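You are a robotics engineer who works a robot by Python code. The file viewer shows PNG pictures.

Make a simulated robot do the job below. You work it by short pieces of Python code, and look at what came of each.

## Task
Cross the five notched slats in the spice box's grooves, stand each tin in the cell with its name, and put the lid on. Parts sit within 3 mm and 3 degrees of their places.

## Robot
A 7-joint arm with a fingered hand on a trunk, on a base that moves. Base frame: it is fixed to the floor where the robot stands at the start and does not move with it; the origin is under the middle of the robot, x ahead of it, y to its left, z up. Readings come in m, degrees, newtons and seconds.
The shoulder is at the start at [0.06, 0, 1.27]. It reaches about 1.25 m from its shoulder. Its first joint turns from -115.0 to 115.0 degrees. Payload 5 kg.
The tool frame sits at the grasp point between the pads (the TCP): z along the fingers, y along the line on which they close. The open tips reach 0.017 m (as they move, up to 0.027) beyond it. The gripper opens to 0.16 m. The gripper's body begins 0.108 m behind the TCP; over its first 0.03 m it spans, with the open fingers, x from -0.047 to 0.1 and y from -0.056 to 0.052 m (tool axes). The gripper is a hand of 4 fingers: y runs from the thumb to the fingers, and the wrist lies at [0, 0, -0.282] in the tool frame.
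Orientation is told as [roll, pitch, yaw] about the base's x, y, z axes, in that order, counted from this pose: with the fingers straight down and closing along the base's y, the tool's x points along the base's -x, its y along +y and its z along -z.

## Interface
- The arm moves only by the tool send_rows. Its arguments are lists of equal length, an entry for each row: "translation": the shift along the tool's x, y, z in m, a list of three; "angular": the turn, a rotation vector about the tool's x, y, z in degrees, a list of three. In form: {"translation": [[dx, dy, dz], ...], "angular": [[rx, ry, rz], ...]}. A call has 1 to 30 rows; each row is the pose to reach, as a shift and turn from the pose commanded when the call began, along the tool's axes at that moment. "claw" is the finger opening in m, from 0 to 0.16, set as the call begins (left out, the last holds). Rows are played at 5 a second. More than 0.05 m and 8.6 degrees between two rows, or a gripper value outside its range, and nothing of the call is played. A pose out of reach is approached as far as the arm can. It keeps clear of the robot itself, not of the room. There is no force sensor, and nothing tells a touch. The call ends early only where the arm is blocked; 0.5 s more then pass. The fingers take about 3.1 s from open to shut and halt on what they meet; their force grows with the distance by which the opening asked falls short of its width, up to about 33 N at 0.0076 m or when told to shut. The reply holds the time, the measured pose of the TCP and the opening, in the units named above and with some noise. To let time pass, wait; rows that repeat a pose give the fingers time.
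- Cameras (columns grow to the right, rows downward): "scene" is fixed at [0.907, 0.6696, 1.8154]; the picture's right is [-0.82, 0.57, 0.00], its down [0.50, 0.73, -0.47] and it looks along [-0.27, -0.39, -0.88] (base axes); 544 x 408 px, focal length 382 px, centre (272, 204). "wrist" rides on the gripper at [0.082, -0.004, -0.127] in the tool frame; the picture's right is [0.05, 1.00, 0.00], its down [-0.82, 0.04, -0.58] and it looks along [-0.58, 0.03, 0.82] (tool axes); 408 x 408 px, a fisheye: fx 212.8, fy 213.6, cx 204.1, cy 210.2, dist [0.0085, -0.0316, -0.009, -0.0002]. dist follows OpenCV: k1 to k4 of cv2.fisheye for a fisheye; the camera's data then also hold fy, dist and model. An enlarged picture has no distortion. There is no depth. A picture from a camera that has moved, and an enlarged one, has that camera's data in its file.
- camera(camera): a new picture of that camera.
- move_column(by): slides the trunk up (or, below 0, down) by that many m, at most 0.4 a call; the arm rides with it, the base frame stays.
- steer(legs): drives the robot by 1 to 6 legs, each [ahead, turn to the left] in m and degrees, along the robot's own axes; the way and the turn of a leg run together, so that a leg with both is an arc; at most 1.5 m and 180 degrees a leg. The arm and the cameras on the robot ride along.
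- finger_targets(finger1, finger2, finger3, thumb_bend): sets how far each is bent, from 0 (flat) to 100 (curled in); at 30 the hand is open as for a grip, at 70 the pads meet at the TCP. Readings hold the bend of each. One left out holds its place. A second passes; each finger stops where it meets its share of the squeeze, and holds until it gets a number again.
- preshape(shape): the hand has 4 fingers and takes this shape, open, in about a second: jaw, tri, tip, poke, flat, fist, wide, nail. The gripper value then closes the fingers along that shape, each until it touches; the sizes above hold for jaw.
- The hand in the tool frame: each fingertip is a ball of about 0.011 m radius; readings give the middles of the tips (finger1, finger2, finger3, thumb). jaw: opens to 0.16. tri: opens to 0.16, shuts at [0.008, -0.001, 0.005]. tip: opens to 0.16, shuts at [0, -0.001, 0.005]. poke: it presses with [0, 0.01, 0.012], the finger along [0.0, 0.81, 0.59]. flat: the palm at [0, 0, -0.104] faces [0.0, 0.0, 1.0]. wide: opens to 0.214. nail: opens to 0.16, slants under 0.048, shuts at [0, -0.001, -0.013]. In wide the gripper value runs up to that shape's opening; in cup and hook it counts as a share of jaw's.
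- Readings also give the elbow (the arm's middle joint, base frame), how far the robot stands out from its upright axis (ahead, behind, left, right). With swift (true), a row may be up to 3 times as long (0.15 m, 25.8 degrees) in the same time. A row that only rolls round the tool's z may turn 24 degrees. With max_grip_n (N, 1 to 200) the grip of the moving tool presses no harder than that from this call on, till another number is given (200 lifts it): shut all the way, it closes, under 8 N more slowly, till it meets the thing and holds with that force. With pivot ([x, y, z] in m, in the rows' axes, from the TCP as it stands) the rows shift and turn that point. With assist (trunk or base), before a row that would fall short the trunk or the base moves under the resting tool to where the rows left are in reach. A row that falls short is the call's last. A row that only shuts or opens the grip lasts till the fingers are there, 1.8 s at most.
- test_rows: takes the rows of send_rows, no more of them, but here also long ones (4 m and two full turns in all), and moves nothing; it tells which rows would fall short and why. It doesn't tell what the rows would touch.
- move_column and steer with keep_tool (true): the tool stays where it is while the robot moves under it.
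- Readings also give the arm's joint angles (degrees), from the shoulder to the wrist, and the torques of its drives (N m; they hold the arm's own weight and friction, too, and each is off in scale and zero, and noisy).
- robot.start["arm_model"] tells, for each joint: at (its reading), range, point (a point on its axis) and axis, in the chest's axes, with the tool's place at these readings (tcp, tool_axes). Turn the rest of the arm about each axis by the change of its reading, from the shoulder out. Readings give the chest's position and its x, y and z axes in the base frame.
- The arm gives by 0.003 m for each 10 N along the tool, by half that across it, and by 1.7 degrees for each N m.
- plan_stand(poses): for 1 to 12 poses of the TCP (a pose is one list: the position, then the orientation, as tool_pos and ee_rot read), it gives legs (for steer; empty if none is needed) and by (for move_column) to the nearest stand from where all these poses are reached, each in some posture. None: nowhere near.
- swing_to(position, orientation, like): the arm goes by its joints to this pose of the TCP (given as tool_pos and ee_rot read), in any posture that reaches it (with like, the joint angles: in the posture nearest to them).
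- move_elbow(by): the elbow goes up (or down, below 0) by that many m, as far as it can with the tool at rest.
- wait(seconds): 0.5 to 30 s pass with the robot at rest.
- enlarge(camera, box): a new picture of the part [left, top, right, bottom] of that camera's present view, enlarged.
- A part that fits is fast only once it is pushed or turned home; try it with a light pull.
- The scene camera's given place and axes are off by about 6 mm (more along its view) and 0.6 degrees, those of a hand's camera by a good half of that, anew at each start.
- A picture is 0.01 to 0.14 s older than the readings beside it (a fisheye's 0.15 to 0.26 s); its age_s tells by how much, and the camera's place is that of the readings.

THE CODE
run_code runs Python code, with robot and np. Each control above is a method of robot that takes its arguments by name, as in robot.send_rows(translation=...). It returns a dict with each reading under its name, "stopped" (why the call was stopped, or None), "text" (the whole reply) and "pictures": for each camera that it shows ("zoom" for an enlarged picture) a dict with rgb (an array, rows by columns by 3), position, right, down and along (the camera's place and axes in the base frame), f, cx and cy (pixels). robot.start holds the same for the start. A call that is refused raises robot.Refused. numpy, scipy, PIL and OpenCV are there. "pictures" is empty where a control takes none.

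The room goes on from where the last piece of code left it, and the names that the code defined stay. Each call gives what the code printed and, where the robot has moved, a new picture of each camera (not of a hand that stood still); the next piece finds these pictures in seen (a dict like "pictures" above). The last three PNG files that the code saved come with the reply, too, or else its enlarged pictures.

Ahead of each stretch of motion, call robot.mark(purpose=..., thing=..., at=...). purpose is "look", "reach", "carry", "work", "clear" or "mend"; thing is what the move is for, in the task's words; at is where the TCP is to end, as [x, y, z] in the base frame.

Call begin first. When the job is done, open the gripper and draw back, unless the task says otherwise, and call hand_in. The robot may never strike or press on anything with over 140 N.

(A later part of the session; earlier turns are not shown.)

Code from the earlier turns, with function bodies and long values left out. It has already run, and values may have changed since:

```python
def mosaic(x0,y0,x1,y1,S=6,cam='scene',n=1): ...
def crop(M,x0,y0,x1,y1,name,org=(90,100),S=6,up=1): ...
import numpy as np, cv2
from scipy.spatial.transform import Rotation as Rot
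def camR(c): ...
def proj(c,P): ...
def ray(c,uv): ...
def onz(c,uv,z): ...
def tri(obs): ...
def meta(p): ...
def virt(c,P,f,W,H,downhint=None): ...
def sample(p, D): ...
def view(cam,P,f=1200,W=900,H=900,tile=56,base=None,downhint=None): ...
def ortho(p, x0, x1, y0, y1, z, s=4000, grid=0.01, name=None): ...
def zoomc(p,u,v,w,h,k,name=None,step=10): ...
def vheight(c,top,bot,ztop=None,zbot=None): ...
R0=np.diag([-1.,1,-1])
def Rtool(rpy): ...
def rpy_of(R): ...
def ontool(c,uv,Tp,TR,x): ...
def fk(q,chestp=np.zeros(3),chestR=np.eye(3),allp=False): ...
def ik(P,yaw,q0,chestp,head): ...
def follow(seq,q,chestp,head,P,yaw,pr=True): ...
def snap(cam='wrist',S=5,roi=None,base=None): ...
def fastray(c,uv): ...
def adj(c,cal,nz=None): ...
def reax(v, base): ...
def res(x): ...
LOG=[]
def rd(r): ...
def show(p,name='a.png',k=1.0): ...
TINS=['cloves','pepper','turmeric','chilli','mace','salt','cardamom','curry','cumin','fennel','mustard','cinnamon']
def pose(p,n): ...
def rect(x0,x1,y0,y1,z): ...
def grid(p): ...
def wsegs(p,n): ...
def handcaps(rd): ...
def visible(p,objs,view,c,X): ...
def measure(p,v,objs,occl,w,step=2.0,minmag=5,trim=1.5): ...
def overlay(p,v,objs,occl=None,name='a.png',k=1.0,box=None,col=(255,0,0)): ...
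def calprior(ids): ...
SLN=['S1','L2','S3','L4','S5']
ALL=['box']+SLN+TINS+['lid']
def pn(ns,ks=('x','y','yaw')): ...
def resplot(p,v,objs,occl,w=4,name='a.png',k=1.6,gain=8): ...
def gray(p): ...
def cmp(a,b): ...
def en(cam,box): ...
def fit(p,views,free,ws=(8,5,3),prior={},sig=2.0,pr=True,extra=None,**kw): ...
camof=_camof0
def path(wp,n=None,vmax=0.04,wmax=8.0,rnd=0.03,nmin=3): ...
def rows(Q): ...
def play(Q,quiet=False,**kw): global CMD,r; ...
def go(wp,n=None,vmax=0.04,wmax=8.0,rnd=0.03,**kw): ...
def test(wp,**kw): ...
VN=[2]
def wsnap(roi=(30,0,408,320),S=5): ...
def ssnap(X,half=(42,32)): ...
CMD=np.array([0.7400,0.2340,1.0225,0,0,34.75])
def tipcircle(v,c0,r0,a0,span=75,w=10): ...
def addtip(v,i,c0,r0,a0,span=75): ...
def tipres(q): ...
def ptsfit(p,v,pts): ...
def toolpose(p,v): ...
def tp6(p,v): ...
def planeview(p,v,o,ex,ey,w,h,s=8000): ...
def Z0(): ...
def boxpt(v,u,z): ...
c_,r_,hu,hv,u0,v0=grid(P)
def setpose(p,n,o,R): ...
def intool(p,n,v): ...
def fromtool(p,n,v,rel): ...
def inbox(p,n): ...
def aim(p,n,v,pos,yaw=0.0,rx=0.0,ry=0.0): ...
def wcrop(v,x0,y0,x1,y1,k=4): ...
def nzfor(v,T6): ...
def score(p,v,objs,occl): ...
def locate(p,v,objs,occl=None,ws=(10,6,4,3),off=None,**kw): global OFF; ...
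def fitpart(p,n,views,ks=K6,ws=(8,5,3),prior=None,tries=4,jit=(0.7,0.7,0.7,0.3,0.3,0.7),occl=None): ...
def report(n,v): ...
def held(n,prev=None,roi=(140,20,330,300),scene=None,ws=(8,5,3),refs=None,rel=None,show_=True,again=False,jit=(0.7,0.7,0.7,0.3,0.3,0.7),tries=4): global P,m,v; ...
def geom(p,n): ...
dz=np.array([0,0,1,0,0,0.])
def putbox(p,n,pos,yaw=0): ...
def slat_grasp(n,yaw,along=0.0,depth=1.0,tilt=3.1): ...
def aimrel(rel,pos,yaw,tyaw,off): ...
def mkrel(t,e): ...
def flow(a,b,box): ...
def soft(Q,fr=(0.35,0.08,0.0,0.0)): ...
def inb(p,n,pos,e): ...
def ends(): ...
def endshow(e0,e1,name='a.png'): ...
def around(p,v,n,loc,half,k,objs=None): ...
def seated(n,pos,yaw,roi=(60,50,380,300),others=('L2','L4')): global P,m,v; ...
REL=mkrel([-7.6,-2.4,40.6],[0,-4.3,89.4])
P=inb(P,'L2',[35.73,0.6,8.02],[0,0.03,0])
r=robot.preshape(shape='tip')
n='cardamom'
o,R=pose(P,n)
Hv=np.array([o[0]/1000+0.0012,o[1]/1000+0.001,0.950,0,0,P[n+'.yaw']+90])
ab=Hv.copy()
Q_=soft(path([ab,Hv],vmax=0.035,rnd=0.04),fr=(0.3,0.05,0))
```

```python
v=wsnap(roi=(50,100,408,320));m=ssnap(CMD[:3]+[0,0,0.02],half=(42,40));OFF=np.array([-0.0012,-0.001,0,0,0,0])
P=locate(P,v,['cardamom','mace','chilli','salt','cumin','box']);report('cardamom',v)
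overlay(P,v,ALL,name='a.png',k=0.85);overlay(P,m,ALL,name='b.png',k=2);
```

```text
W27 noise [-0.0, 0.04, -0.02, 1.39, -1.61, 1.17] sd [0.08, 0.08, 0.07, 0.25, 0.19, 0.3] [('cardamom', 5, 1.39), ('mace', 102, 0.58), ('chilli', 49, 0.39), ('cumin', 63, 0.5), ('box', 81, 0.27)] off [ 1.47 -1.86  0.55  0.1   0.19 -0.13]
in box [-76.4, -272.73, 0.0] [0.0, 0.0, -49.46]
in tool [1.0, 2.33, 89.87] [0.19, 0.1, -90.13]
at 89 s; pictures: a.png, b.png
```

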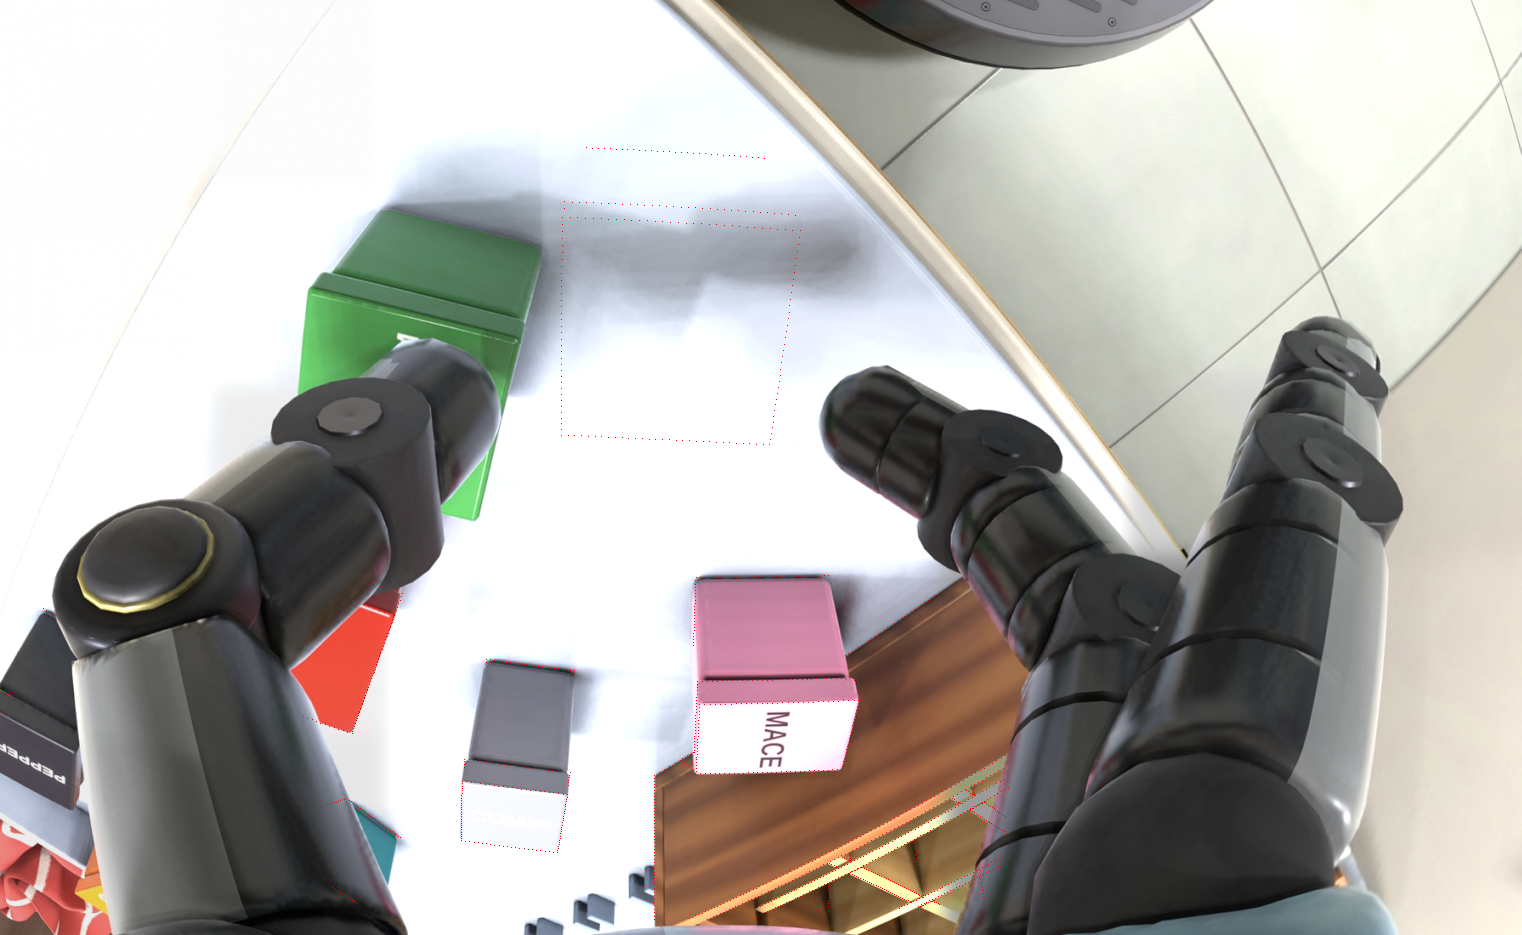

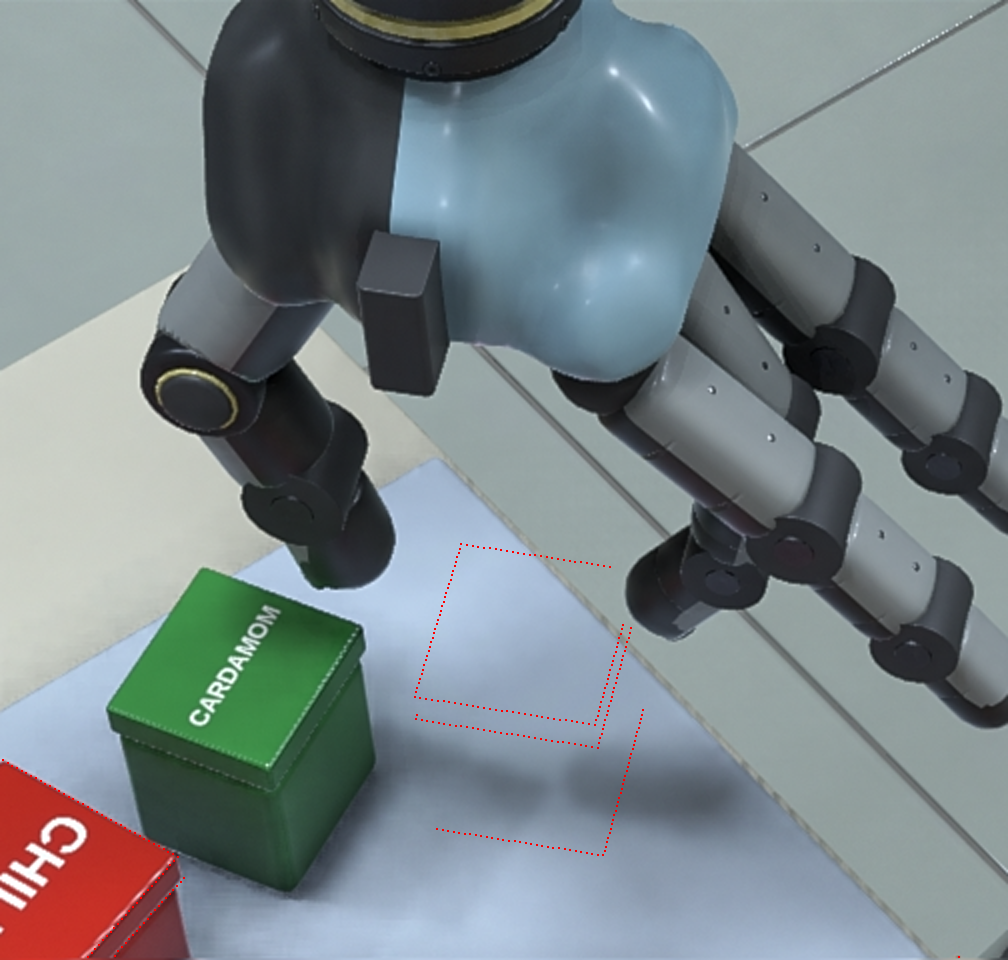

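```python
def tin_from_corners(p,n,w,cs_,hint):
    X=onz(camof(p,w),np.array(cs_,float),(p['z0']+p['ht'])/1000)[:,:2]*1000;c=X.mean(0)
    e1=(X[1]-X[0]+X[2]-X[3])/2;an=np.degrees(np.arctan2(e1[1],e1[0]));an=hint+(an-hint+45)%90-45
    q=dict(p);q.update({n+'.x':c[0],n+'.y':c[1],n+'.yaw':an});return q
old=[P['cardamom'+k] for k in ('.x','.y','.yaw')]
P=tin_from_corners(P,'cardamom',m,np.array([(203,568),(362,626),(268,771),(107,707)])/2,old[2]-12)
P=fitpart(P,'cardamom',[m],ks=('x','y','yaw'));P=locate(P,v,['cardamom','mace','chilli','salt','cumin','box']);P=fitpart(P,'cardamom',[v,m],ks=('x','y','yaw'));print(old)
MF=snap('scene',S=4,roi=(100,110,400,395));MF['id']='MF';MF['rd']=rd(r)
overlay(P,MF,ALL,name='a.png',k=1.2)
Tp,TR=toolpose(P,v);c=camof(P,v)
for nm,u,x in [('f2 dip',(1001,440),0.013),('f2 pip',(1140,600),0.0145),('t dip',(350,415),0.0145),('t pip',(148,557),0.017),('f1 dip',(1337,361),0.043),('f1 pip',(1333,463),0.0445)]:
    print(nm,ontool(c,np.array(u)/.85,Tp,TR,x).round(4))
c=camof(P,m)
for nm,u,x in [('f2 dip',(722,581),-0.013),('t dip',(291,510),-0.0145),('t pip',(196,400),-0.017),('f3 dip',(910,652),-0.043),('f3 pip',(790,548),-0.0445)]:
    print(nm,ontool(c,np.array(u)/2,Tp,TR,x).round(4))
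```

```text
cardamom x=621.72(0.16) y=-28.51(0.16) yaw=-58.89(0.47) [('M27', 179, 0.29)]
W27 noise [0.01, 0.02, -0.04, 1.28, -1.63, 1.13] sd [0.08, 0.07, 0.06, 0.18, 0.19, 0.29] [('cardamom', 16, 0.24), ('mace', 102, 0.62), ('chilli', 49, 0.35), ('cumin', 63, 0.45), ('box', 82, 0.3)] off [ 1.36 -1.88  0.51  0.1   0.17 -0.15]
cardamom x=621.74(0.11) y=-28.49(0.13) yaw=-58.79(0.34) [('W27', 24, 0.14), ('M27', 179, 0.24)]
[555.6949707151833, 3.486109588052839, -45.343652098317044]
f2 dip [ 0.013   0.0535 -0.0156]
f2 pip [ 0.0145  0.0614 -0.0543]
t dip [ 0.0145 -0.0478 -0.0201]
t pip [ 0.017  -0.064  -0.0571]
f1 dip [ 0.043   0.0987 -0.034 ]
f1 pip [ 0.0445  0.0715 -0.0649]
f2 dip [-0.013   0.057  -0.0141]
t dip [-0.0145 -0.0485 -0.0177]
t pip [-0.017  -0.0664 -0.0548]
f3 dip [-0.043   0.1084 -0.0358]
f3 pip [-0.0445  0.081  -0.0675]
at 89 s; pictures: a.png
```

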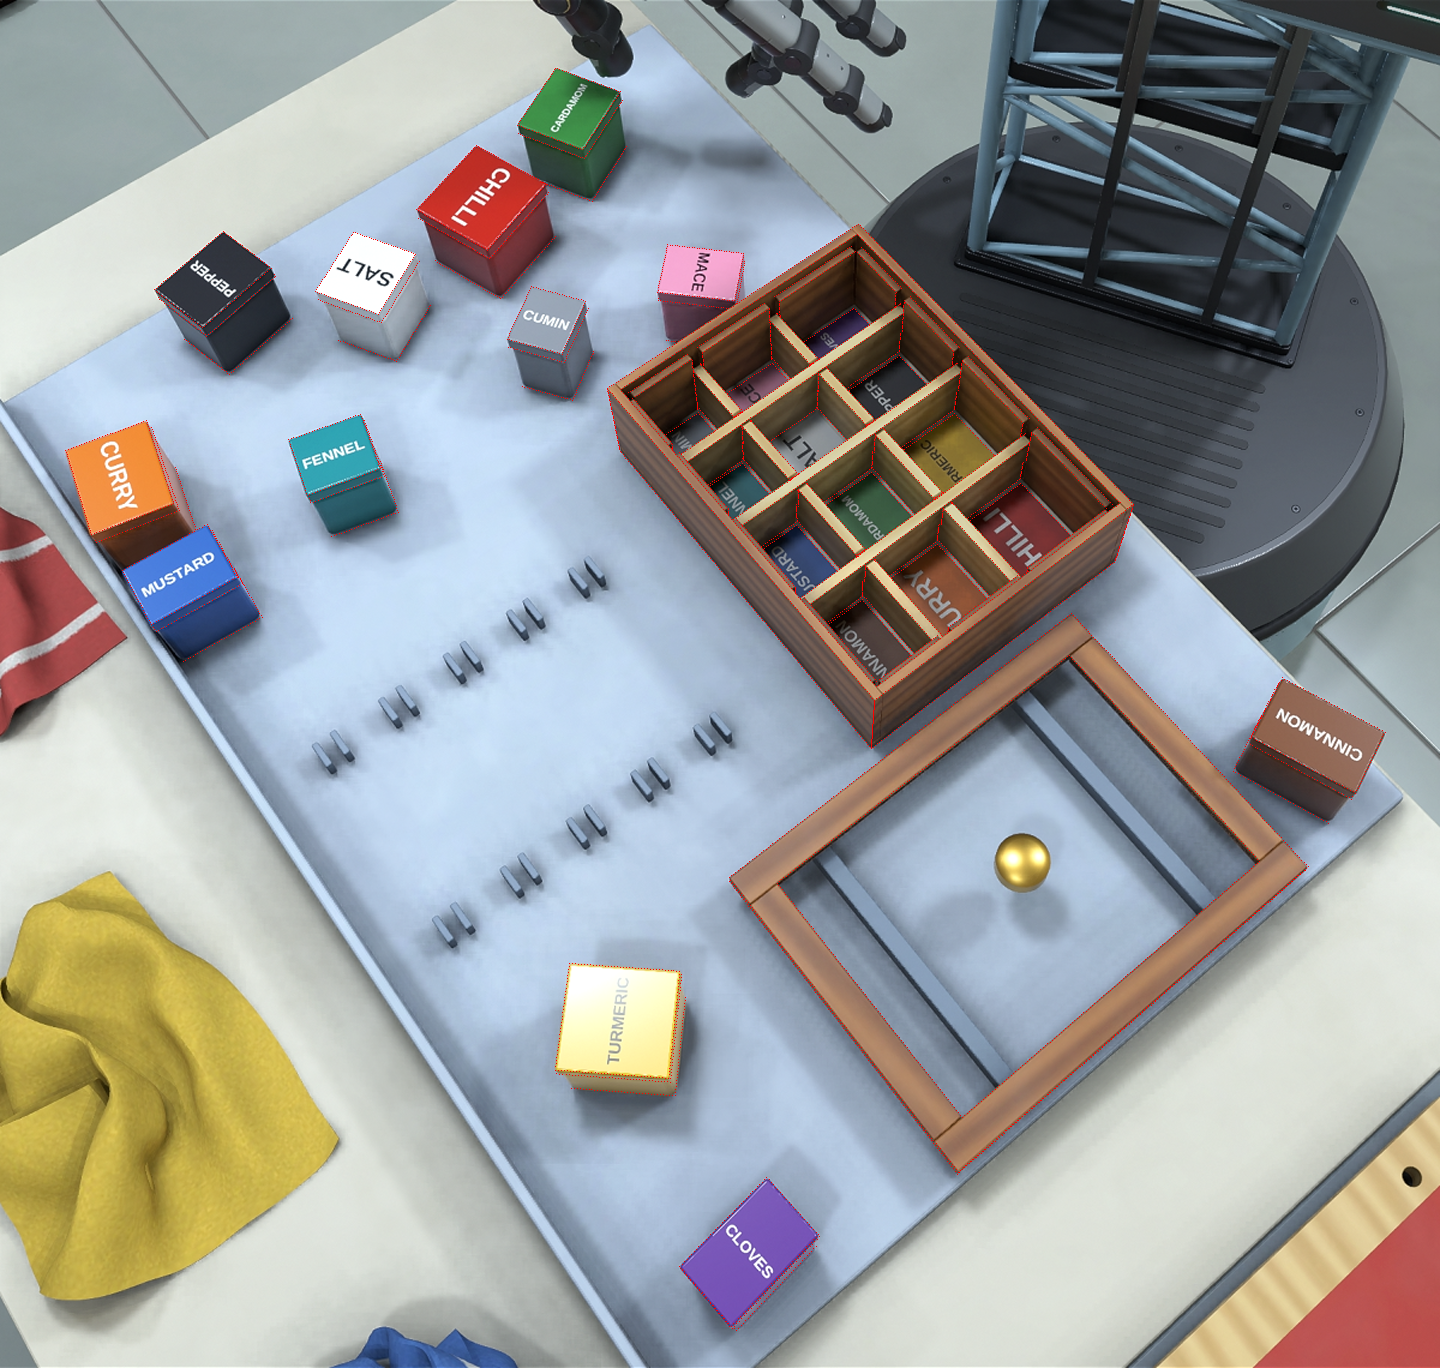

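```python
def handmodel(gap):
    yf=gap/2+10.3;yt=gap/2+12.6;S=[]
    def chain(pts,rs,nm):
        for a,b,ra,rb in zip(pts[:-1],pts[1:],rs[:-1],rs[1:]):
            for s in np.linspace(0,1,8):S.append((np.array(a)+(np.array(b)-np.array(a))*s,ra+(rb-ra)*s,nm))
    chain([(0,yf,6.3),(0,21+0.86*yf,-14.5),(0,41+0.56*yf,-53),(0,43,-115)],[11,14,15,16],'finger')
    chain([(0,-yt,3.8),(0,-16.9-0.745*yt,-18),(0,-47.5-0.42*yt,-54),(0,-43,-115)],[12,14.5,17,18],'thumb')
    for x in (-30,30):chain([(x,122,-13),(x,103,-35),(x,76,-66),(x,43,-115)],[12,14,15,16],'spare')
    S.append((np.array([90,-4,-137]),22,'camera'))
    return np.array([s[0] for s in S],float),np.array([s[1] for s in S]),[s[2] for s in S]
def blocks(p,n):
    if n in TINS:
        a=p[n+'.a']/2;b=p[n+'.b']/2;return [([-a,-b,0],[a,b,p['ht']])]
    B=list(geom(p,n)[1])
    if n=='lid':B.append(([-13,-13,0],[13,13,32]))
    if n=='box':B.append(([363,-380,0],[369,320,31]))
    return B
def clear(p,T6,gap,skip=(),top=2):
    X,Rr,nm=handmodel(gap);W=T6[:3]*1000+X@Rtool(T6[3:]).T;out=[]
    for n in ALL:
        if n in skip:continue
        o,R=pose(p,n);L=(W-o)@R;best=(1e9,'')
        for lo,hi in blocks(p,n):
            d=np.linalg.norm(np.maximum(np.maximum(np.array(lo)-L,L-np.array(hi)),0),axis=1)-Rr;i=d.argmin()
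            if d[i]<best[0]:best=(d[i],nm[i])
        out.append((round(float(best[0]),1),n,best[1]))
    return sorted(out)[:top]
PIN=np.array([0,-1.1,5.05])   # middle between the pads, tool frame, mm
def tin_grasp(p,n,yaw,depth=5.5,shift=0.0,lean=0.0):
    o,R=pose(p,n);w=tinw(p,n,yaw);roll=np.degrees(np.arctan2(2.5,w+19))
    R1=Rtool([0,0,yaw]);Rt=R1@Rot.from_euler('y',lean,degrees=True).as_matrix()@R0@Rot.from_euler('x',roll,degrees=True).as_matrix()@R0
    X=o+R@np.array([0,0,p['ht']-depth])+R1[:,0]*shift-Rt@PIN;e=rpy_of(Rt);e[2]=yaw+(e[2]-yaw+180)%360-180
    return np.r_[X/1000,e]
def tinw(p,n,yaw): return p[n+'.a'] if abs(np.sin(np.radians(yaw-p[n+'.yaw'])))>0.7 else p[n+'.b']
def cellc(n):
    i=TINS.index(n);return np.array([v0[i//4]+r_[i//4]/2,u0[i%4]+c_[i%4]/2])
PLAN=[('cardamom',90),('curry',-90),('salt',-90),('mace',90),('pepper',0),('fennel',0),('turmeric',0),('mustard',0),('chilli',-90),('cumin',90),('cloves',-90),('cinnamon',-90)]
q=dict(P)
for n,k in PLAN:
    yaw=(q[n+'.yaw']+k+180)%360-180;G=tin_grasp(q,n,yaw);w=tinw(q,n,yaw)
    cp=clear(q,G,w+9,skip=[n])
    for zb in np.arange(8,45,0.5):
        q2=putbox(q,n,[*cellc(n),zb]);Gp=tin_grasp(q2,n,P['box.yaw']+k)
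        c1_=min(clear(q2,Gp,g,skip=[n])[0] for g in (w-4,w+4))
        if c1_[0]>=1:break
    print(n,'pick yaw',round(yaw),'place',round(P['box.yaw']+k),'w',round(w,1),cp,'| drop',zb-8,c1_)
    q=putbox(q,n,[*cellc(n),8])
print(G,[(Rtool(G[3:])@np.array(t)).round(2) for t in ((0,28,6.3),(0,-30,3.8))])
```

```text
cardamom pick yaw 31 place 94 w 46.6 [(22.1, 'mace', 'spare'), (36.3, 'chilli', 'thumb')] | drop 4.5 (1.1, 'L2', 'thumb')
curry pick yaw 80 place -86 w 46.6 [(5.2, 'fennel', 'spare'), (6.7, 'box', 'thumb')] | drop 4.5 (1.1, 'L4', 'thumb')
salt pick yaw -56 place -86 w 46.6 [(-1.7, 'chilli', 'thumb'), (5.2, 'fennel', 'spare')] | drop 4.5 (1.1, 'L4', 'thumb')
mace pick yaw -132 place 94 w 46.6 [(-9.0, 'box', 'thumb'), (5.2, 'chilli', 'spare')] | drop 4.5 (1.1, 'L2', 'thumb')
pepper pick yaw 17 place 4 w 42.6 [(5.6, 'fennel', 'spare'), (54.3, 'cumin', 'spare')] | drop 5.0 (1.2, 'box', 'spare')
fennel pick yaw -101 place 4 w 42.6 [(5.5, 'mustard', 'spare'), (30.5, 'box', 'spare')] | drop 5.5 (1.2, 'box', 'spare')
turmeric pick yaw -38 place 4 w 50.6 [(13.7, 'cloves', 'spare'), (33.0, 'box', 'spare')] | drop 19.0 (1.4, 'pepper', 'thumb')
mustard pick yaw -91 place 4 w 50.6 [(9.2, 'box', 'finger'), (148.0, 'cumin', 'thumb')] | drop 19.0 (1.4, 'fennel', 'thumb')
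chilli pick yaw 23 place -86 w 54.6 [(15.4, 'cumin', 'spare'), (30.2, 'box', 'spare')] | drop 28.5 (1.2, 'box', 'thumb')
cumin pick yaw -52 place 94 w 38.8 [(42.3, 'box', 'finger'), (77.3, 'S5', 'spare')] | drop 28.5 (1.2, 'box', 'thumb')
cloves pick yaw 100 place -86 w 54.6 [(17.2, 'box', 'thumb'), (32.8, 'lid', 'spare')] | drop 28.5 (1.2, 'box', 'thumb')
cinnamon pick yaw -65 place -86 w 38.8 [(14.1, 'lid', 'finger'), (125.1, 'box', 'thumb')] | drop 27.5 (1.2, 'box', 'finger')
[  0.51170428   0.54544143   0.91573901   2.47493163   0.         -65.44753329] [array([25.69, 11.74, -5.09]), array([-27.11, -12.39,  -5.09])]
at 89 s; pictures: none, as the robot has not moved
```

```python
n='cardamom';OFF=np.array([0.0003,-0.0015,0,0,0.1,0])
G=tin_grasp(P,n,P[n+'.yaw']+90)-OFF;print(G.round(4))
robot.mark(purpose='reach',thing='cardamom tin',at=G[:3].round(4).tolist())
Hv=G+dz*0.022;ab=Hv.copy();ab[2]=0.95
play(soft(path([ab,Hv],vmax=0.03,rnd=0.015),fr=(0.25,0.03,0)))
```

```text
[ 0.621  -0.0262  0.9157  2.1829 -0.1    31.2094]
rows 6 t 90.1 stopped None cmd [0.621, -0.0262, 0.9377, 2.1829, -0.1, 31.2094] err [-0.7, -0.7, 0.6, 0.1, 0.1, 0.2] gap 0.0582
  tips [[0.0301, 0.1229, -0.0129], [0.0002, 0.0395, 0.0063], [-0.0302, 0.1253, -0.0143], [0.0, -0.0418, 0.0038]] bend [2.0, 56.0, 2.0, 55.0] 
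  q [64.1, 19.0, 16.9, 132.6, -7.4, 31.0, -128.0] tau [-0.54, -23.9, 1.37, -9.16, 0.07, -0.23, 0.01] trunk [-0.495, 0.495]
at 90 s; pictures: scene, wrist
```

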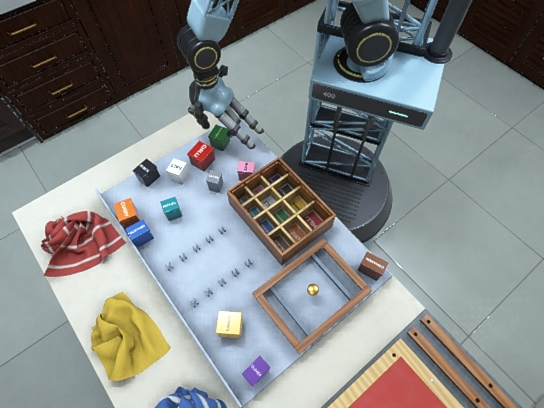

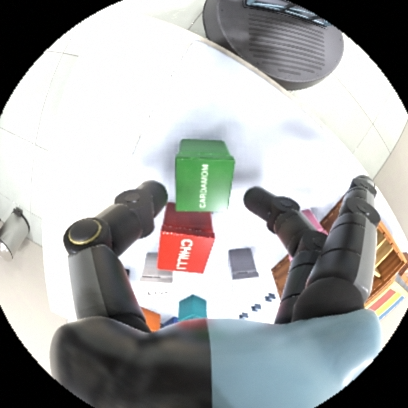

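```python
def tinhover(n,roi=(100,110,310,260),k=1.0):
    """the tin as the wrist camera sees it; the hand's true pose follows from the tin's known place"""
    global P,v,m,OFF
    m=ssnap((pose(P,n)[0]+[0,0,35])/1000,half=(40,30));m['id']='M%d'%(VN[0]+1)
    v=wsnap(roi=roi);o0=np.array([P[n+'.'+k] for k in ('x','y','yaw')])
    try:
        q=fit(P,[(m,[n],ALL)],pn([n]),ws=(6,4,3),pr=False);print('scene: moved',(np.array([q[n+'.'+k] for k in ('x','y','yaw')])-o0).round(2),fit.parts)
    except Exception as e:print('scene: hidden')
    P=locate(P,v,[x for x in ALL]);report(n,v)
    a=overlay(P,v,ALL,name=None,k=k);b=overlay(P,m,ALL,name=None,k=a.shape[0]/m['rgb'].shape[0]*0.7);b=np.pad(b,((0,a.shape[0]-b.shape[0]),(0,0),(0,0)));show(np.hstack([a,b]))
tinhover('cardamom')
```

```text
scene: moved [-0.02 -0.13  0.04] [('M28', 'cardamom', 154, 0.35)]
W28 noise [0.07, -0.1, 0.04, 1.56, -0.17, 0.7] sd [0.09, 0.09, 0.06, 0.12, 0.1, 0.25] [('chilli', 78, 0.65), ('mace', 2, 2.65), ('salt', 6, 1.25), ('cardamom', 90, 0.44), ('cumin', 17, 0.69)] off [ 0.86 -1.29  0.    0.07 -0.08  0.06]
in box [-12.83, -309.37, 0.0] [0.0, 0.0, -62.91]
in tool [0.82, -3.83, 76.96] [-0.17, 2.26, -89.94]
at 90 s; pictures: a.png
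```

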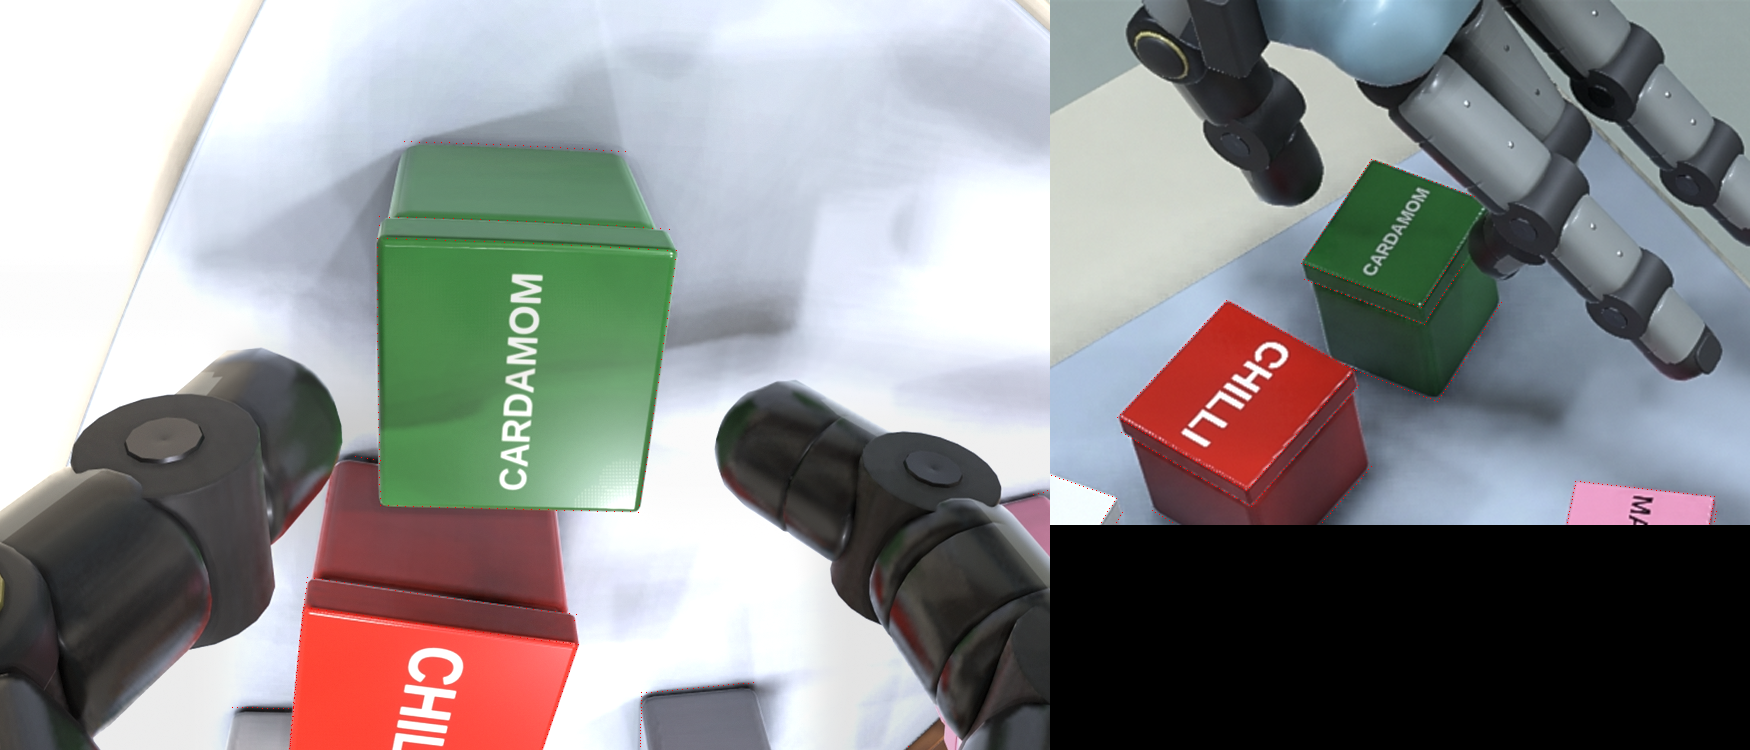

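```python
BOFF={90:np.array([0.0,-0.0022,-0.0002,0,0.1,0.05]),-90:np.array([-0.0019,-0.0007,-0.0002,0,0.1,0.15]),0:np.array([-0.0016,-0.0023,-0.0002,0.1,0.1,0.15])}
def relof(p,n,T6):
    o,R=pose(p,n);TR=Rtool(T6[3:]);return TR.T@(o-T6[:3]*1000),TR.T@R
def pick(n,yaw,force=12,**kw):
    global REL
    Gt=tin_grasp(P,n,yaw,**kw);G=Gt-OFF*[1,1,0.5,0.5,0.5,1];REL=relof(P,n,Gt)
    d=CMD[2]-G[2];play([G+dz*d*f for f in (0.8,0.5,0.22,0.05,0)],quiet=True)
    play([CMD],claw=0.0,max_grip_n=force)
def carry(n,k,zb,ztop=1.008,wmax=8.4,zturn=None):
    A=aimrel(REL,[*cellc(n),zb],0,P['box.yaw']+k,BOFF[(k+90)%360-90 if k!=-180 else 0]);print(A.round(4))
    robot.mark(purpose='carry',thing=n+' tin',at=(A[:3]-[0,0,(zb-12)/1000]).round(4).tolist())
    up=CMD.copy();up[2]=ztop;ab=A.copy();ab[2]=ztop
    Q_=soft(path([up,ab,A],vmax=0.038,wmax=wmax,rnd=[0.025,0.012]),fr=(0.3,0.06,0,0));return Q_
pick('cardamom',P['cardamom.yaw']+90)
Q_=carry('cardamom',90,56);print(Q_.round(3))
```

```text
rows 5 t 91.3 stopped None cmd [0.6204, -0.0264, 0.9157, 2.1466, 0.0382, 31.1452] err [-0.5, -1.3, -1.5, 0.2, -0.0, 0.3] gap 0.0582
rows 1 t 92.8 stopped None cmd [0.6204, -0.0264, 0.9157, 2.1466, 0.0382, 31.1452] err [-0.4, -1.3, -1.5, 0.2, -0.0, 0.3] gap 0.0426
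  tips [[0.0299, 0.1109, -0.0044], [0.0002, 0.0302, 0.006], [-0.03, 0.1122, -0.0059], [0.0005, -0.0328, 0.0048]] bend [14.0, 60.0, 12.0, 59.0] 
  q [63.1, 21.6, 15.9, 132.9, -8.8, 28.1, -126.8] tau [-0.57, -25.16, 1.75, -8.7, 0.08, -0.09, 0.01] trunk [-0.495, 0.495]
[ 0.6183  0.2976  0.9719  2.1829 -0.1    94.0707]
[[ 0.62  -0.026  0.922  2.147  0.038 31.145]
 [ 0.62  -0.026  0.94   2.147  0.038 31.145]
 [ 0.62  -0.026  0.971  2.147  0.038 31.145]
 [ 0.62  -0.017  1.004  2.148  0.034 32.938]
 [ 0.62   0.019  1.008  2.152  0.019 39.893]
 [ 0.62   0.055  1.008  2.156  0.003 46.987]
 [ 0.62   0.092  1.008  2.16  -0.012 54.081]
 [ 0.619  0.128  1.008  2.164 -0.028 61.175]
 [ 0.619  0.165  1.008  2.168 -0.043 68.27 ]
 [ 0.619  0.201  1.008  2.172 -0.059 75.364]
 [ 0.619  0.238  1.008  2.176 -0.074 82.458]
 [ 0.618  0.274  1.008  2.18  -0.09  89.552]
 [ 0.618  0.298  0.996  2.183 -0.1   94.068]
 [ 0.618  0.298  0.978  2.183 -0.1   94.071]
 [ 0.618  0.298  0.974  2.183 -0.1   94.071]
 [ 0.618  0.298  0.972  2.183 -0.1   94.071]
 [ 0.618  0.298  0.972  2.183 -0.1   94.071]
 [ 0.618  0.298  0.972  2.183 -0.1   94.071]]
at 93 s; pictures: scene, wrist
```

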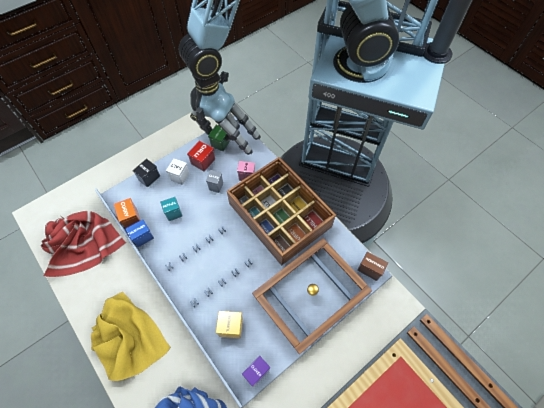

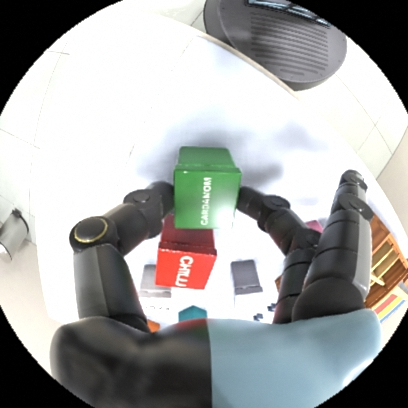

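```python
play(Q_)
```

```text
rows 18 t 96.7 stopped None cmd [0.6183, 0.2976, 0.9719, 2.1829, -0.1, 94.0707] err [-0.2, 1.2, -0.1, -0.1, 0.1, 0.1] gap 0.0424
  tips [[0.0298, 0.0947, 0.0035], [0.0002, 0.0302, 0.006], [-0.0302, 0.0949, 0.005], [0.0005, -0.0328, 0.0048]] bend [27.0, 60.0, 27.0, 59.0] 
  q [39.3, 21.5, 35.7, 126.1, -18.2, 39.6, -140.3] tau [-0.85, -23.89, 3.61, -10.84, 0.06, -0.19, 0.01] trunk [-0.495, 0.495]
at 97 s; pictures: scene, wrist
```

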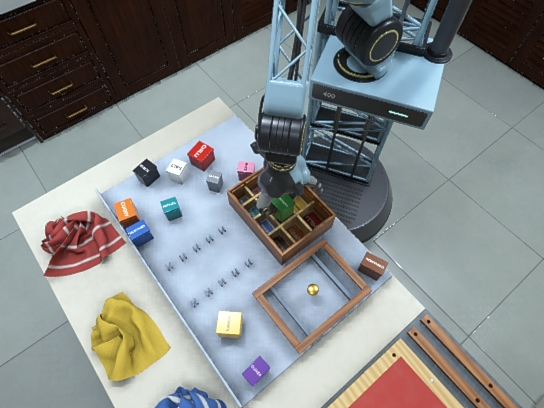

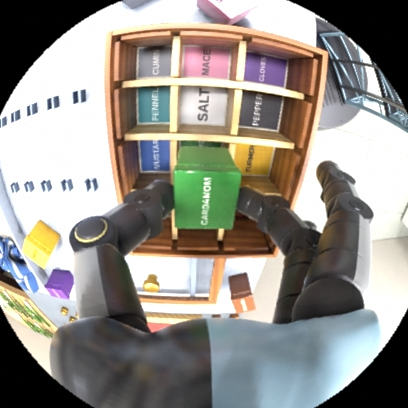

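```python
OFF=BOFF[90].copy();INBOX=['box']+SLN
v=held('cardamom',rel=REL,roi=(80,30,400,300),scene=(50,50),refs=INBOX,ws=(14,10,6,4,3),jit=(1,1,0.7,1,1.5,1.0),tries=6);print(cellc('cardamom'))
```

```text
W29 noise [-0.07, -0.08, 0.02, 0.47, -2.66, 0.83] sd [0.03, 0.04, 0.02, 0.06, 0.05, 0.05] [('box', 926, 0.47), ('S1', 126, 0.29), ('L2', 161, 0.45), ('S3', 38, 0.27), ('L4', 141, 0.64), ('S5', 145, 0.35)] off [-0.51 -1.62 -0.02 -0.09  0.22  0.11]
cardamom x=618.35(0.32) y=295.96(0.13) z=56.63(0.19) yaw=4.04(0.20) rx=0.19(0.13) ry=-0.46(0.35) [('W29', 115, 0.37), ('M29', 64, 0.38)]
in box [7.11, 14.48, 56.63] [0.19, -0.46, -0.08]
in tool [-0.04, -2.59, 54.54] [0.31, 2.55, -89.86]
[ 7.88634259 13.9407135 ]
at 97 s; pictures: a.png, b.png
```

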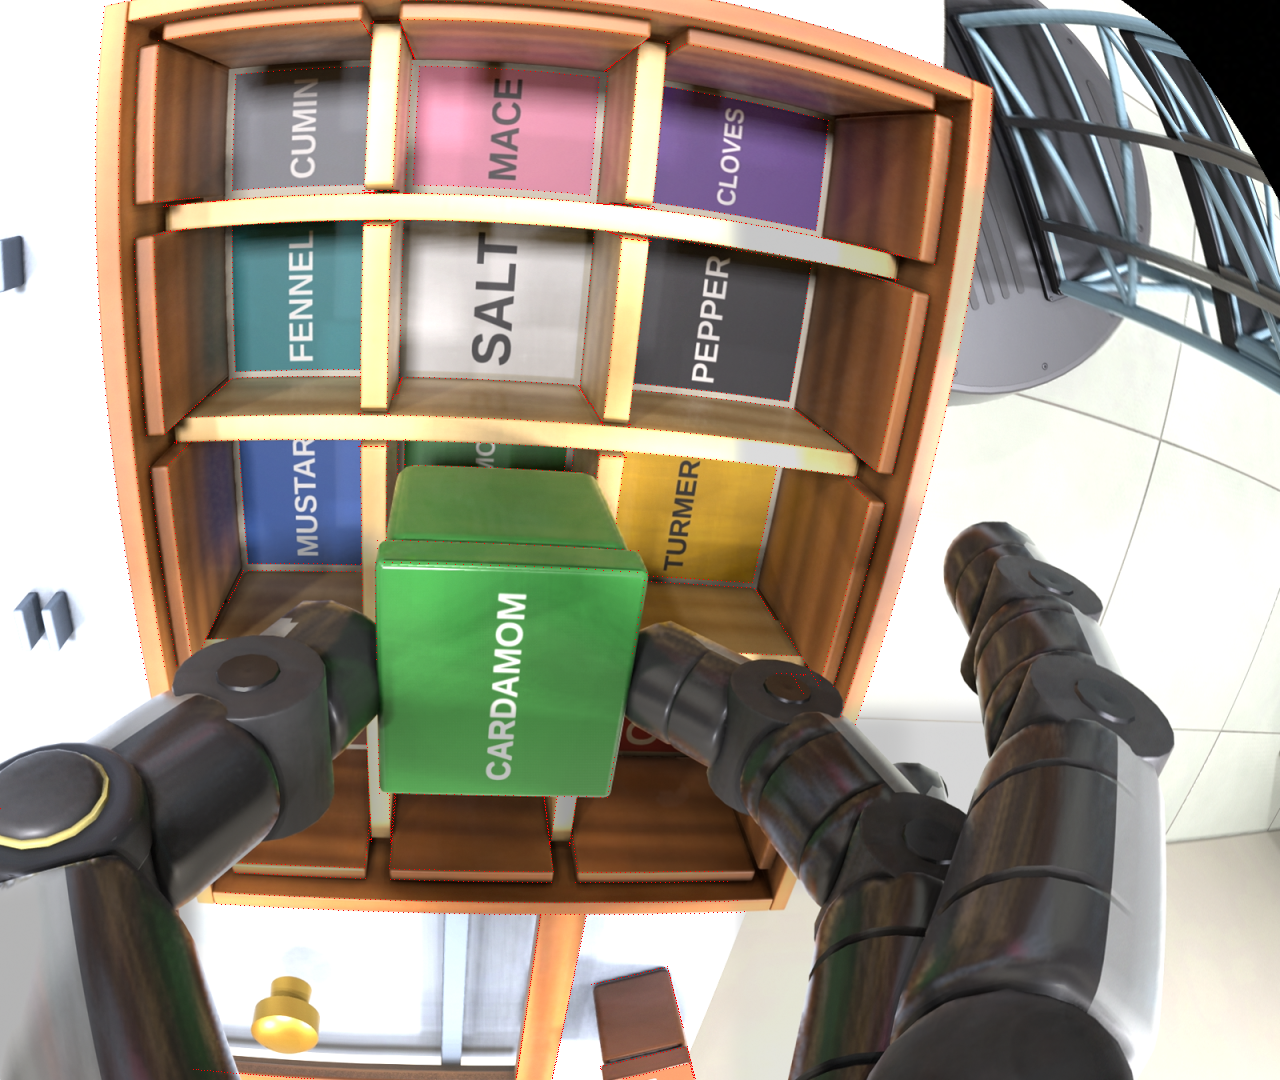

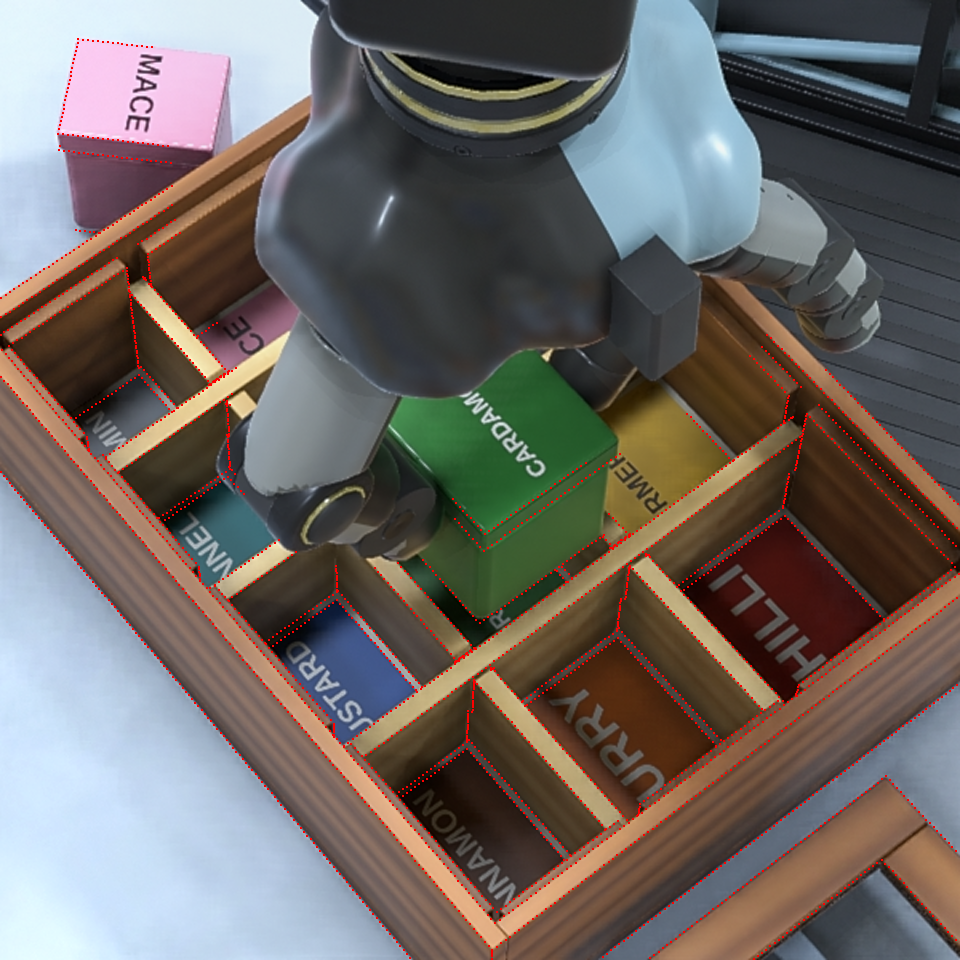

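```python
n='cardamom'
A=aim(P,n,v,[*cellc(n),36]);print(A.round(4))
play([A+dz*0.019,A+dz*0.014,A+dz*0.008,A+dz*0.003,A+dz*0.0005,A],claw=0.035)
```

```text
[ 0.6195  0.2973  0.9513  2.6412  0.0916 94.1503]
rows 6 t 98.1 stopped None cmd [0.6195, 0.2973, 0.9513, 2.6412, 0.0916, 94.1503] err [0.6, -1.9, -0.6, 0.2, 0.0, -0.1] gap 0.0424
  tips [[0.0298, 0.0947, 0.0035], [0.0002, 0.0302, 0.006], [-0.0302, 0.0949, 0.005], [0.0005, -0.0328, 0.0048]] bend [27.0, 60.0, 27.0, 59.0] 
  q [38.2, 23.9, 34.3, 126.1, -19.9, 38.2, -139.1] tau [-0.67, -25.35, 3.97, -10.1, 0.04, -0.15, -0.02] trunk [-0.495, 0.495]
at 98 s; pictures: scene, wrist
```

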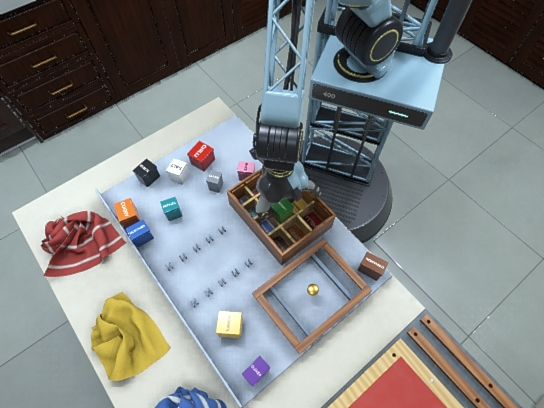

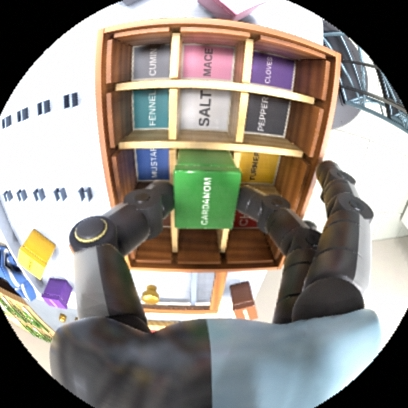

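```python
r=robot.finger_targets(finger1=0,finger3=0);LOG.append(rd(r));print(r['text'])
```

```text
clock: 99.1
tool_pos: [0.62, 0.2955, 0.9508]
ee_rot: [2.8, 0.1, 94.1]
finger_gap: 0.1357
shape: fingers
bend: [12.0, 60.0, 12.0, 59.0]
fingertips: [[0.0299, 0.1133, -0.006], [0.0002, 0.0302, 0.006], [-0.0298, 0.1132, -0.0063], [0.0005, -0.0328, 0.0048]]
joint angles: [38.2, 23.9, 34.3, 126.1, -19.9, 38.2, -139.1]
joint torques: [-0.52, -25.37, 4.38, -10.37, 0.1, -0.03, -0.03]
elbow: [0.4176, 0.0837, 1.5828]
trunk travel left (down, up): [-0.495, 0.495]
robot x, y, heading: [0.1297, 0.0385, 34.7]
stands out: [0.63, 0.31, 0.35, 0.35]
chest position: [0.1308, 0.04, 1.1395]
chest axes: [[0.8202, 0.5721, -0.0001], [-0.5721, 0.8202, 0.0], [0.0001, 0.0001, 1.0]]
at 99 s; pictures: scene, wrist
```

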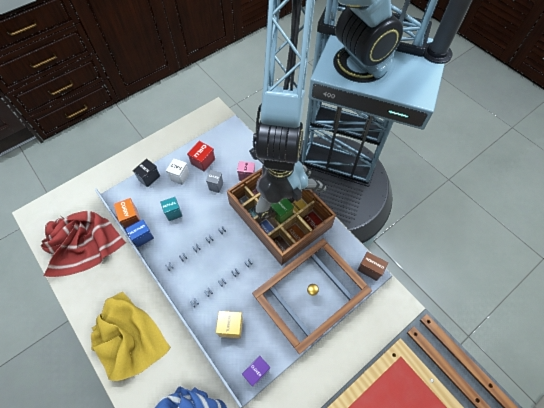

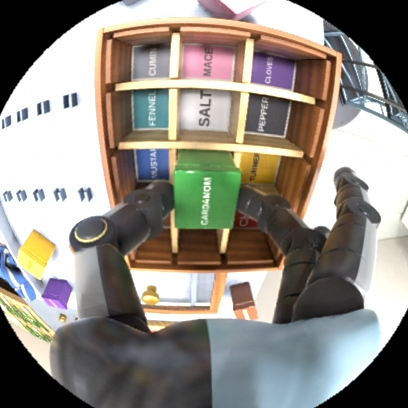

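```python
def bends(gap):
    yf=gap/2+10.3;yt=gap/2+12.6
    return float(np.interp(yf,[10.6,15.5,30.2,39.5,89.8],[70,67.5,60,56,30])),float(np.interp(yt,[13.2,18,32.8,41.8,91.5],[69.5,67,59,55,30]))
def fing(gap,**kw):
    global r
    a,b=bends(gap);r=robot.finger_targets(finger2=round(a,1),thumb_bend=round(b,1),**kw);LOG.append(rd(r))
    print('t',r['clock'],'asked',round(gap,1),'bend',r['bend'],'tips',r['fingertips'],'gap now',round((r['fingertips'][1][1]-r['fingertips'][3][1])*1000-22,1),r['stopped']);return r
A=A-dz*0.0235
go([A],vmax=0.008)
robot.mark(purpose='clear',thing='cardamom tin',at=[0.62,0.297,0.975])
fing(56)
```

```text
rows 6 t 100.5 stopped None cmd [0.6195, 0.2973, 0.9278, 2.6412, 0.0916, 94.1503] err [-1.1, 0.4, 0.7, 0.3, 0.0, 0.0] gap 0.1381
  tips [[0.0297, 0.1156, -0.0089], [0.0002, 0.0302, 0.006], [-0.0297, 0.1152, -0.0065], [0.0005, -0.0328, 0.0048]] bend [10.0, 60.0, 10.0, 59.0] 
  q [36.7, 26.1, 32.7, 126.6, -22.1, 35.7, -137.2] tau [0.21, -25.34, 3.97, -8.65, 0.09, 0.04, -0.13] trunk [-0.495, 0.495]
t 101.8 asked 56 bend [0.0, 56.0, 1.0, 55.0] tips [[0.0291, 0.1268, -0.0164], [-0.0006, 0.0387, 0.0056], [-0.0293, 0.1258, -0.016], [-0.0002, -0.0426, 0.0041]] gap now 59.3 None
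at 102 s; pictures: scene, wrist
```

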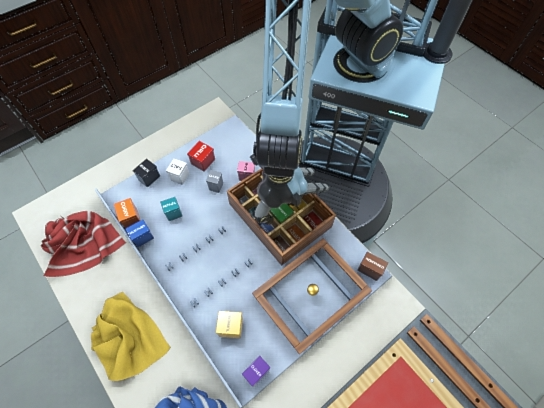

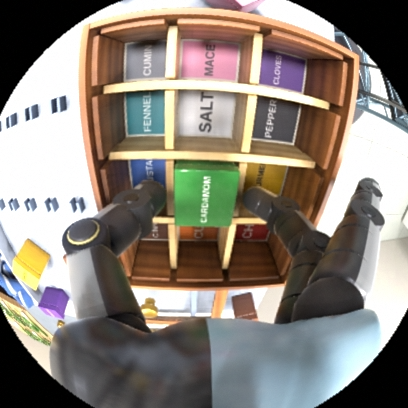

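```python
def tinseat(n,roi=(110,90,310,270),scene=(45,40)):
    global P,v,m
    P=putbox(P,n,[*cellc(n),8.0])
    v=wsnap(roi=roi);P=locate(P,v,INBOX);m=ssnap(pose(P,n)[0]/1000+[0,0,0.04],half=scene)
    q=fitpart(P,n,[v,m],ws=(10,6,4,3),jit=(1,1,0,1.5,0,0));a,b=inbox(q,n);print('free fit: off centre',(a-[*cellc(n),8]).round(2),'angles',b.round(2))
    P=fitpart(P,n,[v,m],ks=('x','y','yaw'),ws=(10,6,4,3),jit=(1,1,0,1.5,0,0));a,b=inbox(P,n);print('standing: off centre',(a-[*cellc(n),8]).round(2),'angles',b.round(2))
    a=overlay(P,v,ALL,name=None,k=1.0);b=overlay(P,m,ALL,name=None,k=1.4);h=max(a.shape[0],b.shape[0]);show(np.hstack([np.pad(x,((0,h-x.shape[0]),(0,0),(0,0))) for x in (a,b)]))
    if n not in INBOX:INBOX.append(n)
tinseat('cardamom')
```

```text
W30 noise [-0.03, -0.09, -0.09, 1.05, -1.97, -0.37] sd [0.04, 0.05, 0.02, 0.04, 0.04, 0.09] [('box', 181, 0.34), ('S1', 119, 0.3), ('L2', 139, 0.41), ('S3', 12, 1.33), ('L4', 123, 0.41), ('S5', 23, 0.22)] off [-0.05 -2.38 -0.5   0.2   0.07 -0.  ]
cardamom x=619.02(0.48) y=296.82(0.36) z=7.47(0.21) yaw=3.94(0.22) rx=0.92(0.29) ry=0.54(0.51) [('W30', 115, 0.31), ('M30', 63, 0.52)]
free fit: off centre [-0.05  1.36 -0.53] angles [ 0.92  0.54 -0.18]
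cardamom x=619.54(0.06) y=295.78(0.06) yaw=3.80(0.18) [('W30', 115, 0.58), ('M30', 63, 0.6)]
standing: off centre [ 0.4   0.28 -0.  ] angles [ 0.    0.   -0.32]
at 102 s; pictures: a.png
```

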